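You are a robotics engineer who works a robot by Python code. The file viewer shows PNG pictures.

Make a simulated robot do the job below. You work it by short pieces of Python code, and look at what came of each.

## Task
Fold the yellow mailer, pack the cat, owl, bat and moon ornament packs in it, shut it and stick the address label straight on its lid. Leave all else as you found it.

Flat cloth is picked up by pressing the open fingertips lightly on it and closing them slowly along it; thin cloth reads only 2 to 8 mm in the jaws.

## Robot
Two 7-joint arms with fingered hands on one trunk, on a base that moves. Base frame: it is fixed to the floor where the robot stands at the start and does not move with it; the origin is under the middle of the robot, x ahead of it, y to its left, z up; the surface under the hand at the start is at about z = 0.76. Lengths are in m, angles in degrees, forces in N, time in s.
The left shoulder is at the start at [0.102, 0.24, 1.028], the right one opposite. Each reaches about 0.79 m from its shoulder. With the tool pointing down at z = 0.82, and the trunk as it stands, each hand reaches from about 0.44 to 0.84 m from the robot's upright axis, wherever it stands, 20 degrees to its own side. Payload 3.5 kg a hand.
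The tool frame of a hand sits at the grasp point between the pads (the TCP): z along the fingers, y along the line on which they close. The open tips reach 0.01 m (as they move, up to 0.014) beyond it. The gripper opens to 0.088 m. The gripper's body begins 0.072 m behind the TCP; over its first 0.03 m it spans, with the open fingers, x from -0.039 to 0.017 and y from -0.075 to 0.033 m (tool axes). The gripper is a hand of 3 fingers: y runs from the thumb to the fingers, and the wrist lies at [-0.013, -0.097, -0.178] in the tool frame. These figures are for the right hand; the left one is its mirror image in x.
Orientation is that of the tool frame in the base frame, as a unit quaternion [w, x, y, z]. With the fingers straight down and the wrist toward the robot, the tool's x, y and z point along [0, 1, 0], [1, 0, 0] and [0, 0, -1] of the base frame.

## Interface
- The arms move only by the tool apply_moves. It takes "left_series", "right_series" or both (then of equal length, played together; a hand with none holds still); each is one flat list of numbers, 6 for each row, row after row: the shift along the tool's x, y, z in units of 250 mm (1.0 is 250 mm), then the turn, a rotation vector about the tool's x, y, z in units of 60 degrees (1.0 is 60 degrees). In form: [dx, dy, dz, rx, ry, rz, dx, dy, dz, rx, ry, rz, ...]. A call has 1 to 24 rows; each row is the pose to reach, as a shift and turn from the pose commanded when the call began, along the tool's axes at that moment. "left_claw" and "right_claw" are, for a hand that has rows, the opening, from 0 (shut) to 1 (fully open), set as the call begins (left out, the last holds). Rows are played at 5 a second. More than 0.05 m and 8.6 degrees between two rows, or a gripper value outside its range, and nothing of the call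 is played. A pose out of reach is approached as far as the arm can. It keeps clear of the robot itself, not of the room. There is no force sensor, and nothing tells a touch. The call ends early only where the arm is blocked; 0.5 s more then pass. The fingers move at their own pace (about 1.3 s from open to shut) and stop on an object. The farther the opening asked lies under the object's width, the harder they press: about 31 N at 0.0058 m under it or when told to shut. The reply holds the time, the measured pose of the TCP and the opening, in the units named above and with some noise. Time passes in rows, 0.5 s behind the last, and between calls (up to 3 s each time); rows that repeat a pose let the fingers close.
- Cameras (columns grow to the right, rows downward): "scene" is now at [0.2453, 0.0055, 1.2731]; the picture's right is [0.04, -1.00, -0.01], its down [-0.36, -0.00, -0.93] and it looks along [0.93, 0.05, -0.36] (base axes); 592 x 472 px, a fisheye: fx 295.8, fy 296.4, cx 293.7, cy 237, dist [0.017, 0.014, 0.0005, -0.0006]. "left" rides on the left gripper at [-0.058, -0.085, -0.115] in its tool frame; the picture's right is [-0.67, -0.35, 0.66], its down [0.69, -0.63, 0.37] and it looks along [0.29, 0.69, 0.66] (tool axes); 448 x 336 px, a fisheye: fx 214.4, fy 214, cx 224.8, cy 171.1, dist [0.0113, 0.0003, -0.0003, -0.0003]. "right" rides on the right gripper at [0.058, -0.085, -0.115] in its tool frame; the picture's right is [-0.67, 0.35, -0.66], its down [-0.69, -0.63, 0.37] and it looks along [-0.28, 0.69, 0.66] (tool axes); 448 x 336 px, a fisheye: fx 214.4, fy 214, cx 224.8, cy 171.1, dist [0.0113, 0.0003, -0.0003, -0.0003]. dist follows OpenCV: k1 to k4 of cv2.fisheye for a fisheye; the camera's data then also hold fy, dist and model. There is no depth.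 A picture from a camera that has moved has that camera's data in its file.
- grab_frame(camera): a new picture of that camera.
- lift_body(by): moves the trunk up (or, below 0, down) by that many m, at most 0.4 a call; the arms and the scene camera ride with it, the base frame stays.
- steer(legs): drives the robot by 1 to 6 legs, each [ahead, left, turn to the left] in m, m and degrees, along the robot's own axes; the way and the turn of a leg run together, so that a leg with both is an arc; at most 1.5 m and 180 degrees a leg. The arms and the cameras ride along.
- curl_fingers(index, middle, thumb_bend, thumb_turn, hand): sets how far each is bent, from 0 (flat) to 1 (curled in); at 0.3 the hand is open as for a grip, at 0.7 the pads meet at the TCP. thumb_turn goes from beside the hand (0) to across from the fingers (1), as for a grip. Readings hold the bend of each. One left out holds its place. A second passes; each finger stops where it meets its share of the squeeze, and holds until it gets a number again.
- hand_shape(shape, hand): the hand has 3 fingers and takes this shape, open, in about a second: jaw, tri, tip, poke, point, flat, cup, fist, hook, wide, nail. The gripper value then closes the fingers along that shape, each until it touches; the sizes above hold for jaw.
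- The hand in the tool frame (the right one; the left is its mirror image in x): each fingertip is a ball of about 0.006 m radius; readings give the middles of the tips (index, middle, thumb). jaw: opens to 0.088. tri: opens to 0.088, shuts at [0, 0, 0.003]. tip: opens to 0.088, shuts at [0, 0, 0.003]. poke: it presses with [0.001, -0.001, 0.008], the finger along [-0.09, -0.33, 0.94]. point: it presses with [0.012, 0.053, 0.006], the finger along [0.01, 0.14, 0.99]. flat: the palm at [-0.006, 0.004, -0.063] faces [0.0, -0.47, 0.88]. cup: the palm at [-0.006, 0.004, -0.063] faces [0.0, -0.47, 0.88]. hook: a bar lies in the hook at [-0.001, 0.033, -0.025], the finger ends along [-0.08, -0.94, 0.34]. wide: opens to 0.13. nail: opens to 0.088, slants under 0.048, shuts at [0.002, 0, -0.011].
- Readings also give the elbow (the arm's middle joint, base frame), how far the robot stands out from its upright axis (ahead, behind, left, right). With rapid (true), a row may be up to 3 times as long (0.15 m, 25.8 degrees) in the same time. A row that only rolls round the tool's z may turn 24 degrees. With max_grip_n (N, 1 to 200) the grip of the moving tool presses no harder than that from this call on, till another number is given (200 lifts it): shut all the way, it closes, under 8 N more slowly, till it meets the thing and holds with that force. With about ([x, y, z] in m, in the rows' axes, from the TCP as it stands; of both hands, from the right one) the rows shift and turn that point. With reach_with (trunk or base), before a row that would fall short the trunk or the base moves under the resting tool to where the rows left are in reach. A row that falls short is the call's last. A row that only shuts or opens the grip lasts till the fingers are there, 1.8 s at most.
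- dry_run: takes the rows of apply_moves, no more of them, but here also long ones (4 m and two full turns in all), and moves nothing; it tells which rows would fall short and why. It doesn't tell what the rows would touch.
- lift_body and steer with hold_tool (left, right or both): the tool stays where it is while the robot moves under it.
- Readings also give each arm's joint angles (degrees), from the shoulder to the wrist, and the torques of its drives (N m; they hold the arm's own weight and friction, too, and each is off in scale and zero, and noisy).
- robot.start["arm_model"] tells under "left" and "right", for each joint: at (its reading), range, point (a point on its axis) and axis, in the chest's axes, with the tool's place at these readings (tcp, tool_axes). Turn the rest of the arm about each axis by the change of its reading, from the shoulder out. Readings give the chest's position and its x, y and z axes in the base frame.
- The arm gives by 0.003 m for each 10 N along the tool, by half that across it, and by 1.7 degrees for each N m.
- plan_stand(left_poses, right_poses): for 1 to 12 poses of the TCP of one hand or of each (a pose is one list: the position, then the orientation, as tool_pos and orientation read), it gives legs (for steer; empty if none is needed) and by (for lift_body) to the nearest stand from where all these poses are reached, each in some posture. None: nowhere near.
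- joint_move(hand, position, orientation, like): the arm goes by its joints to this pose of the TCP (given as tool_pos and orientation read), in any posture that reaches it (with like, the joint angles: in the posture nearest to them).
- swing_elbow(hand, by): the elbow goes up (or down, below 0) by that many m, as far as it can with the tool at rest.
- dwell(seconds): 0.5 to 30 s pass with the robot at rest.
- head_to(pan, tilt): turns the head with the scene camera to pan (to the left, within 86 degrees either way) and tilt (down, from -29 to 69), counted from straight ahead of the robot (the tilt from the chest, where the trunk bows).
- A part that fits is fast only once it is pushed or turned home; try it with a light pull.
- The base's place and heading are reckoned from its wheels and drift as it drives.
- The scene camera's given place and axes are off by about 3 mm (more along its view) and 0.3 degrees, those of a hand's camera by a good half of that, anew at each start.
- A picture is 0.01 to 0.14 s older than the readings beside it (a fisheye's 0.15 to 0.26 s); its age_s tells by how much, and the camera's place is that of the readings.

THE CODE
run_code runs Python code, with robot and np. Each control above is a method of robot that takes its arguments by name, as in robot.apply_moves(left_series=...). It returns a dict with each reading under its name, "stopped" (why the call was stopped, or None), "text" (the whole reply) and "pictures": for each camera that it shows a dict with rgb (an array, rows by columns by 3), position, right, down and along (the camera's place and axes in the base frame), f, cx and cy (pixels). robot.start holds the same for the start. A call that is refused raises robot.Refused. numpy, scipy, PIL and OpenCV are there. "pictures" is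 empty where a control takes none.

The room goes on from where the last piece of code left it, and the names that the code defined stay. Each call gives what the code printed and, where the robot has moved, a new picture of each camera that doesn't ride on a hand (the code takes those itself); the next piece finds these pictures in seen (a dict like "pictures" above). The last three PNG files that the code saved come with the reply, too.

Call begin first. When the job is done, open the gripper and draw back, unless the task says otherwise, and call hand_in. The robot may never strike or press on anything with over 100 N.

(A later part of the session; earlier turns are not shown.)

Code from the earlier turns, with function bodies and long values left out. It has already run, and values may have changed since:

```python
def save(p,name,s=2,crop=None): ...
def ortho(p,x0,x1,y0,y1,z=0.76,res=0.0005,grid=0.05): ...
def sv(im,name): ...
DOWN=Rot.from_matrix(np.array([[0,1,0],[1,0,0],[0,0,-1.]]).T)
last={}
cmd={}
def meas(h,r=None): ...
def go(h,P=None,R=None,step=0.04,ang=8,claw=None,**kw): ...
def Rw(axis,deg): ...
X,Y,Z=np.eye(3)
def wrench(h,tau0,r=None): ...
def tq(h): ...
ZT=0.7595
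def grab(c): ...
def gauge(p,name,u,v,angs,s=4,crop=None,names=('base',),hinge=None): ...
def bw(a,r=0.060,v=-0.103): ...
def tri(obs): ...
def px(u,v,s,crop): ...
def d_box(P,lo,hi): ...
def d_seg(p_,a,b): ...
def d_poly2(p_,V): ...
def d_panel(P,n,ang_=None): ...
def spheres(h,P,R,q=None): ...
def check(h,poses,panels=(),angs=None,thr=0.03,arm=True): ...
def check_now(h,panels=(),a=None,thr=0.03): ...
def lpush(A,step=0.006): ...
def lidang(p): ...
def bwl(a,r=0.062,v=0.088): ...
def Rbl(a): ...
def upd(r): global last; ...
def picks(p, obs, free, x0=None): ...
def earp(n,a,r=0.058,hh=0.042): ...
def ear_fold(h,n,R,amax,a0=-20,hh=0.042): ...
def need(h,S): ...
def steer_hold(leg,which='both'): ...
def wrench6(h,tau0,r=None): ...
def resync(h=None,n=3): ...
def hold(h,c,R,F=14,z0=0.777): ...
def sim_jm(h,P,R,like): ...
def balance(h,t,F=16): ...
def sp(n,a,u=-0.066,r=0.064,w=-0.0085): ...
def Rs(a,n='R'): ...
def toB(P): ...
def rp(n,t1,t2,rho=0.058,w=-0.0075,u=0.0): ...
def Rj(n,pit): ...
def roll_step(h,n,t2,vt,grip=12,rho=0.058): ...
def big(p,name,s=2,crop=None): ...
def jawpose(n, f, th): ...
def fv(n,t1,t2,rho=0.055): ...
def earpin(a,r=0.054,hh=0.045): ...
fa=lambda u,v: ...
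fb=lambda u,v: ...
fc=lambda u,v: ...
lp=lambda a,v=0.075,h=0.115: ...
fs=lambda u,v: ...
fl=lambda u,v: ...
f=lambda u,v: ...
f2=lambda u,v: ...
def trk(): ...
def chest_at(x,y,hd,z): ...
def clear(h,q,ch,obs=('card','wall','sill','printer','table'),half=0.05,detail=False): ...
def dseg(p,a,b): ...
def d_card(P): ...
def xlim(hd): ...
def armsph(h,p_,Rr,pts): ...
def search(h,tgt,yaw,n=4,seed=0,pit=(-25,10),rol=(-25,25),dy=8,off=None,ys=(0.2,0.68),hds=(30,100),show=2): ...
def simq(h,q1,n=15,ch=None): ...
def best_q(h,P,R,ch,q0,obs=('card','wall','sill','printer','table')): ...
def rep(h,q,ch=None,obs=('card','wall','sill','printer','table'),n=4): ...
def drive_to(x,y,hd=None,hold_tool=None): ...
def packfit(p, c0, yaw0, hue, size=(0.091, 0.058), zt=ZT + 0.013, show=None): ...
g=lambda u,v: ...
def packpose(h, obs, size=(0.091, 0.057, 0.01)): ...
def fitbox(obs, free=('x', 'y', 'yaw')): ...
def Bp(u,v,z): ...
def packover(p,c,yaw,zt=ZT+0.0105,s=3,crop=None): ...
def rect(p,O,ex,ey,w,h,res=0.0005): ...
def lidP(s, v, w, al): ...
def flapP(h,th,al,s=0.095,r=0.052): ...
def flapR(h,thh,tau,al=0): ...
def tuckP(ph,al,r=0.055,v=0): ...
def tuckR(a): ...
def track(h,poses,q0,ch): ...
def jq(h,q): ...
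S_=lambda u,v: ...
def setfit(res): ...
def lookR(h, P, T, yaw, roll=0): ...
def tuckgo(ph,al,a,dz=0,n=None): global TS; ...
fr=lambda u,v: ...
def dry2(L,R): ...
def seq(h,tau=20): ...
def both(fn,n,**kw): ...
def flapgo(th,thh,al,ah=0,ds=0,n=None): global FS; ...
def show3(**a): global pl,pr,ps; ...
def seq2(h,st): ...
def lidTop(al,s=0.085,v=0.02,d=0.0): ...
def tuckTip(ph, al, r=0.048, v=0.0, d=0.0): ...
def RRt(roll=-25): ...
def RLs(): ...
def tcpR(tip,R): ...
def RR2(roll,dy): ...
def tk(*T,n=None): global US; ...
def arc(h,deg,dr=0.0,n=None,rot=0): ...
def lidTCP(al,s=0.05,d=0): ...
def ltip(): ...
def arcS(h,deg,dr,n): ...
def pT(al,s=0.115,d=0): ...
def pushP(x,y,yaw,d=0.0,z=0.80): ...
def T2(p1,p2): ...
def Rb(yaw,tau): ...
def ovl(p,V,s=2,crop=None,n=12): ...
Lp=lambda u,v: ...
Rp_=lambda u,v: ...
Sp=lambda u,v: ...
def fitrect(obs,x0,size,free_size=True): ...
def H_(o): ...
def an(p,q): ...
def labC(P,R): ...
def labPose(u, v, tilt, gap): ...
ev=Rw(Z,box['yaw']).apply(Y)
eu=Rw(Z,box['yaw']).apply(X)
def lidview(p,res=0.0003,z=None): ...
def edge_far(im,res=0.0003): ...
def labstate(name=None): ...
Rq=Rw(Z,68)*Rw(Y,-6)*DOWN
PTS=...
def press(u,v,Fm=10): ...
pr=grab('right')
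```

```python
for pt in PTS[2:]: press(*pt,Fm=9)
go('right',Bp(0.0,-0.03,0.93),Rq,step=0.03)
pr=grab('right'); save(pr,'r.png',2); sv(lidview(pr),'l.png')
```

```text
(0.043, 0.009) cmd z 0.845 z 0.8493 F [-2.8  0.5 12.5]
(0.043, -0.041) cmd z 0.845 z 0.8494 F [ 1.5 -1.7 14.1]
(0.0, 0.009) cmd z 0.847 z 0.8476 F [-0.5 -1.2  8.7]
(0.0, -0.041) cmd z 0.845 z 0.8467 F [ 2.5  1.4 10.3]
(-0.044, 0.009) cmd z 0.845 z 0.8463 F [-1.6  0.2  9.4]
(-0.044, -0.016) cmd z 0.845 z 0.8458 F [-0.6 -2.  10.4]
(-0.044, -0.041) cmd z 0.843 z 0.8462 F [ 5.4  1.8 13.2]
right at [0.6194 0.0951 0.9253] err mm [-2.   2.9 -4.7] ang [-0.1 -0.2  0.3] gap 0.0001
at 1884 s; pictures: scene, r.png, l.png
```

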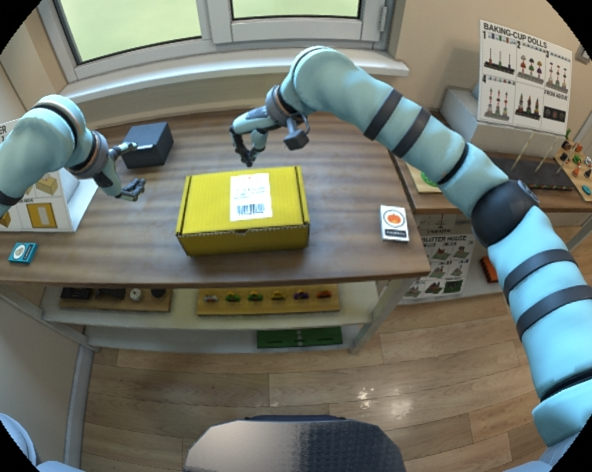

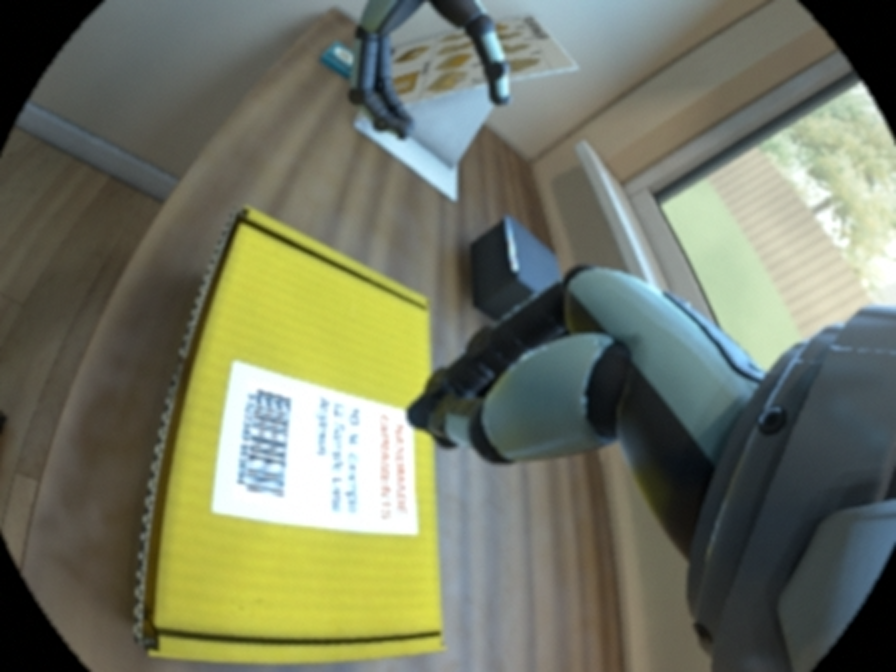

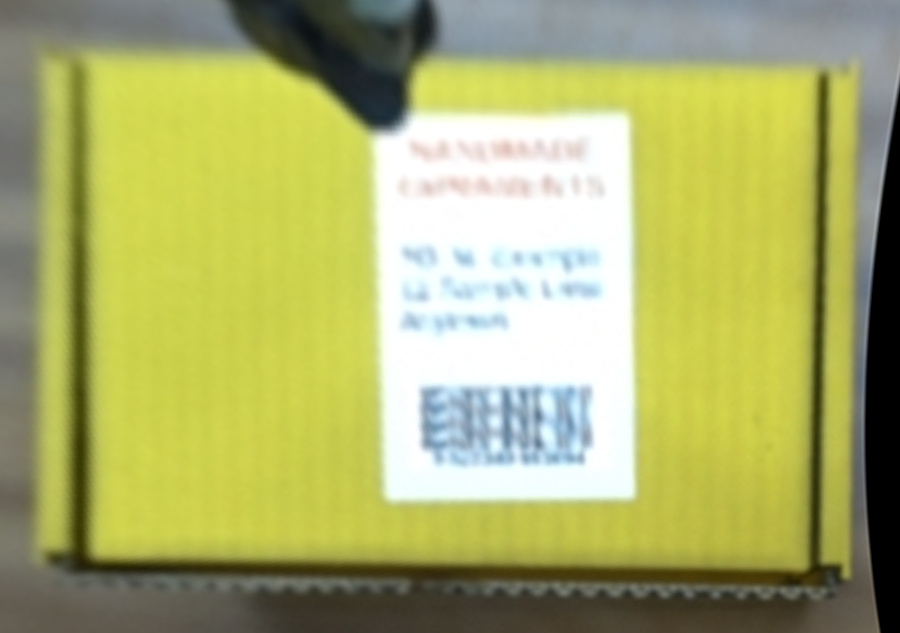

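```python
VP=(Bp(0.02,-0.0,0.95),Rq)
def labrel(name):
    go('right',*VP,step=0.03,verbose=False); im=np.mean([lidview(grab('right')).astype(float) for i in range(3)],0)
    B=im[...,2]; Wm=(B>190)&(im[...,0]>190); Wm[:, :300]=0; Wm[:,720:]=0; Wm[:90]=0; Wm[550:]=0
    ys=np.arange(200,470,5); Lx=[np.where(Wm[y])[0].min() for y in ys]; Rx=[np.where(Wm[y])[0].max() for y in ys]
    G=im.sum(2); gl=[55+np.argmin(G[y-1:y+2,55:125].mean(0)) for y in ys]; gr=[780+np.argmin(G[y-1:y+2,780:838].mean(0)) for y in ys]
    f=[np.polyfit(ys,v_,1) for v_ in (Lx,Rx,gl,gr)]; a=[np.degrees(np.arctan(x[0])) for x in f]; m=[np.polyval(x,330)*0.3 for x in f]
    print('label vs lid angle',round((a[0]+a[1]-a[2]-a[3])/2,2),'label centre right of lid centre mm',round((m[0]+m[1]-m[2]-m[3])/2,1),'lid centre',round((m[2]+m[3])/2,1)); sv(im.astype(np.uint8),name)
labrel('o.png')
go('right',Bp(-0.01,-0.02,0.862),Rq,step=0.02,verbose=False); go('right',Bp(-0.01,-0.02,0.853),Rq,step=0.005,verbose=False); t=tq('right')
for i in range(6):
    go('right',cmd['right'][0]-[0,0,0.0012],verbose=False); F=wrench('right',t)
    if F[2]>4: break
print(F.round(1),meas('right')[0])
go('right',cmd['right'][0]+0.010*ev,step=0.002,verbose=False); print(wrench('right',t).round(1))
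go('right',cmd['right'][0]+[0,0,0.015],step=0.005,verbose=False)
labrel('l.png')
```

```text
label vs lid angle 1.03 label centre right of lid centre mm 21.1 lid centre 129.9
[-0.2 -2.   5.3] [0.6109 0.1004 0.8465]
[-0.2 -1.6  4.1]
label vs lid angle 0.9 label centre right of lid centre mm 21.0 lid centre 131.0
at 1897 s; pictures: scene, o.png, l.png
```

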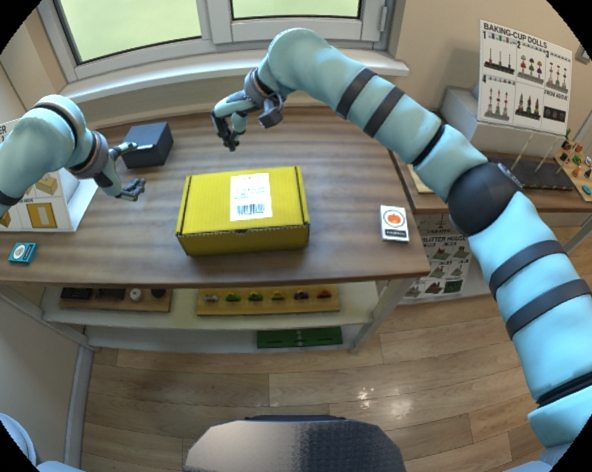

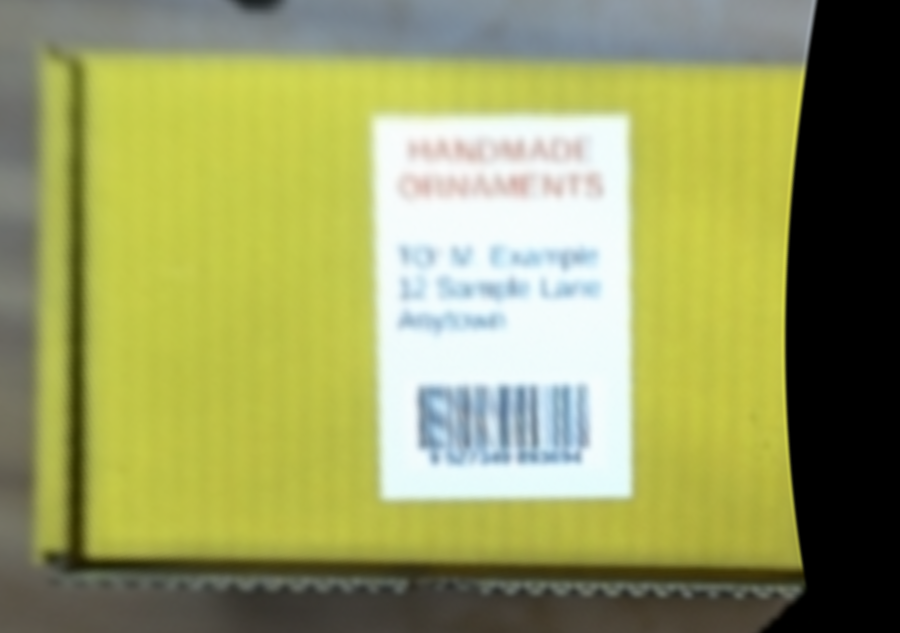

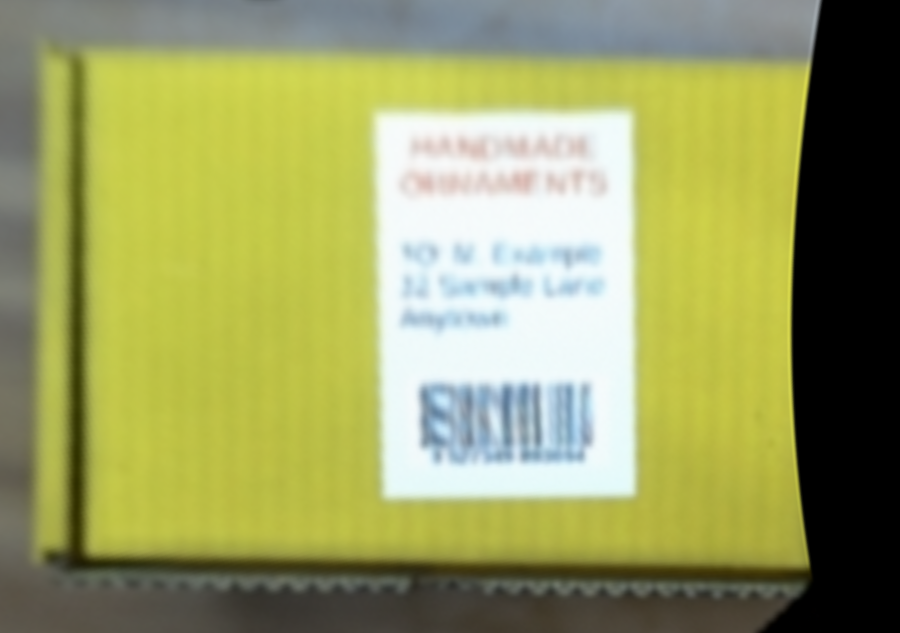

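```python
go('right',[0.60,-0.10,0.93],Rw(Z,75)*Rw(Y,-20)*DOWN,step=0.03,claw=1.0,verbose=False)
Rv=Rw(Z,70)*Rw(Y,-42)*DOWN; Pv=np.array([0.66,-0.09,0.835]); need('right',[(Pv,Rv)]); check('right',[(Pv,Rv)],panels=('outR',),thr=0.05)
go('right',Pv,Rv,step=0.025); pr=grab('right'); save(pr,'r.png',4,(70,110,270,300))
go('right',[0.56,-0.16,1.0],Rw(Z,50)*Rw(Y,-25)*DOWN,step=0.03,verbose=False)
go('left',[0.57,0.33,1.02],step=0.03,claw=1.0,verbose=False)
drive_to(-0.10,0.02)
upd(robot.dwell(seconds=10))
ps=grab('scene'); p0=robot.start['pictures']['scene']
o0=ortho(p0,0.42,1.1,-0.35,1.0,z=ZT+0.005,res=0.0012,grid=0); o1=ortho(ps,0.42,1.1,-0.35+0.02,1.0+0.02,z=ZT+0.005,res=0.0012,grid=0)
sv(np.vstack([o0,o1[:, :o0.shape[1]]]) if o0.shape==o1.shape else o1,'o.png'); print(o0.shape,o1.shape,last['left_finger_gap'],last['right_finger_gap'])
```

```text
0 [ 50.  28.  -7.  72. 120. -74. -47.]  []
right at [ 0.6618 -0.0897  0.8308] err mm [ 1.8  0.3 -4.2] ang [-0.  -0.1  0.2] gap 0.0868
base [-0.1087, 0.018, -0.2] None {}
(567, 1126, 3) (567, 1126, 3) 0.0813 0.0868
at 1916 s; pictures: scene, r.png, o.png
```

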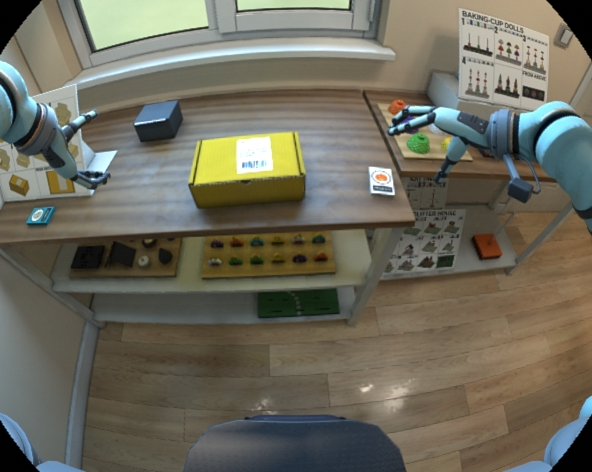

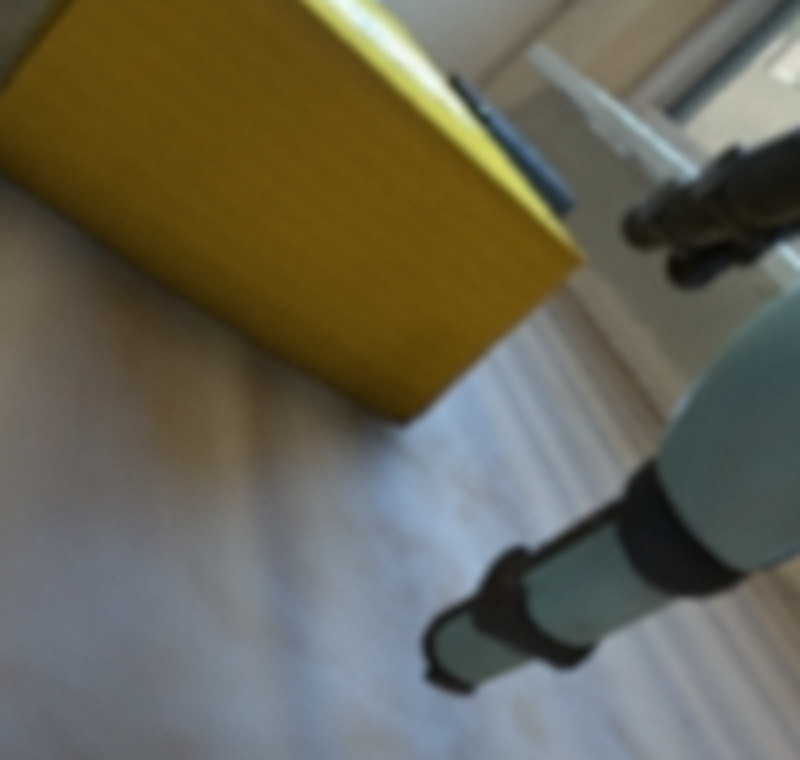

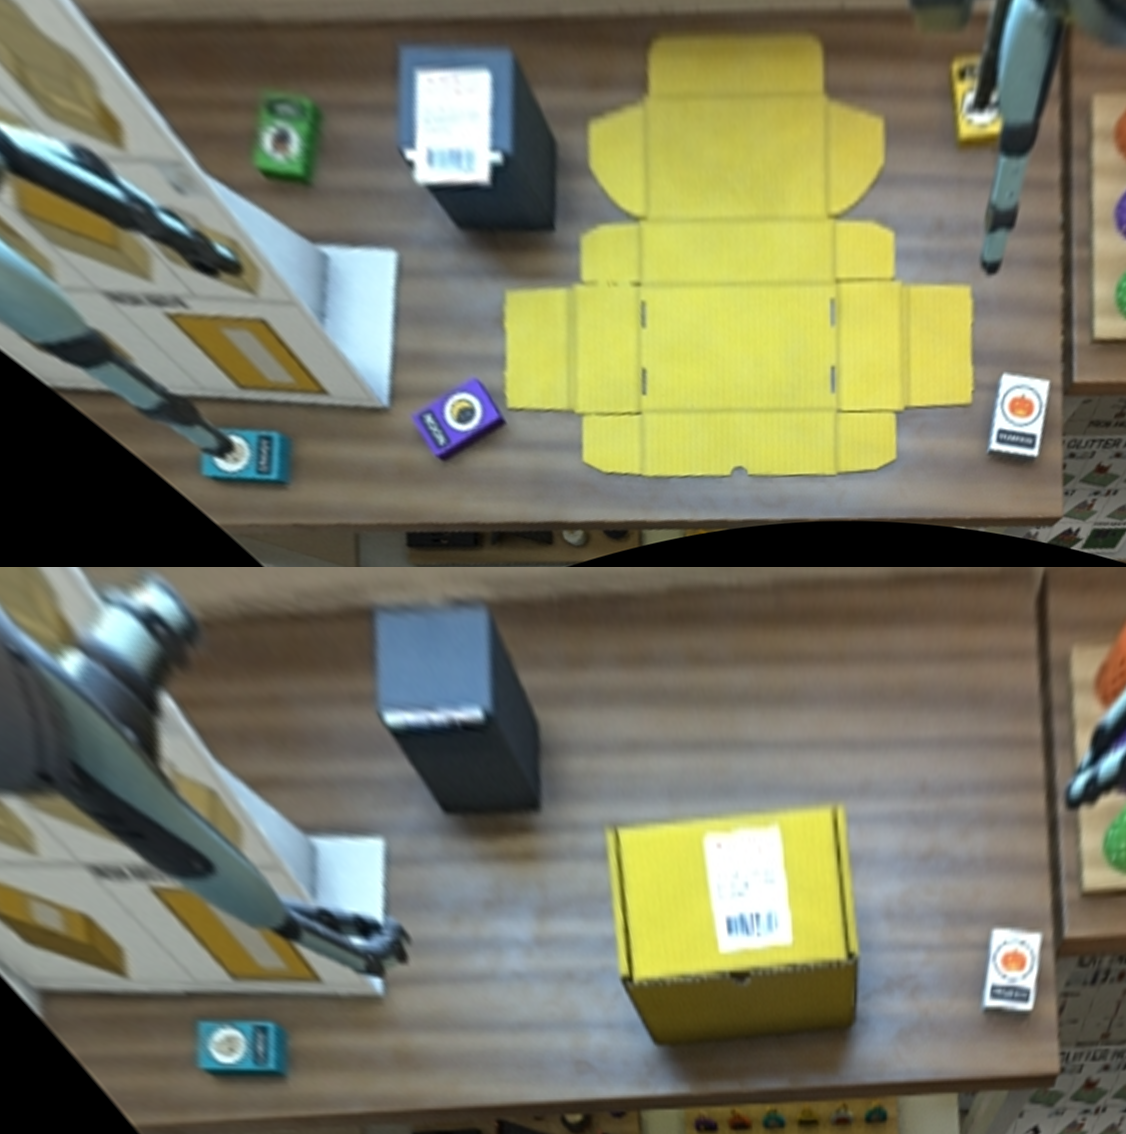

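Request:
hand_in()

```text
Handed in.
```

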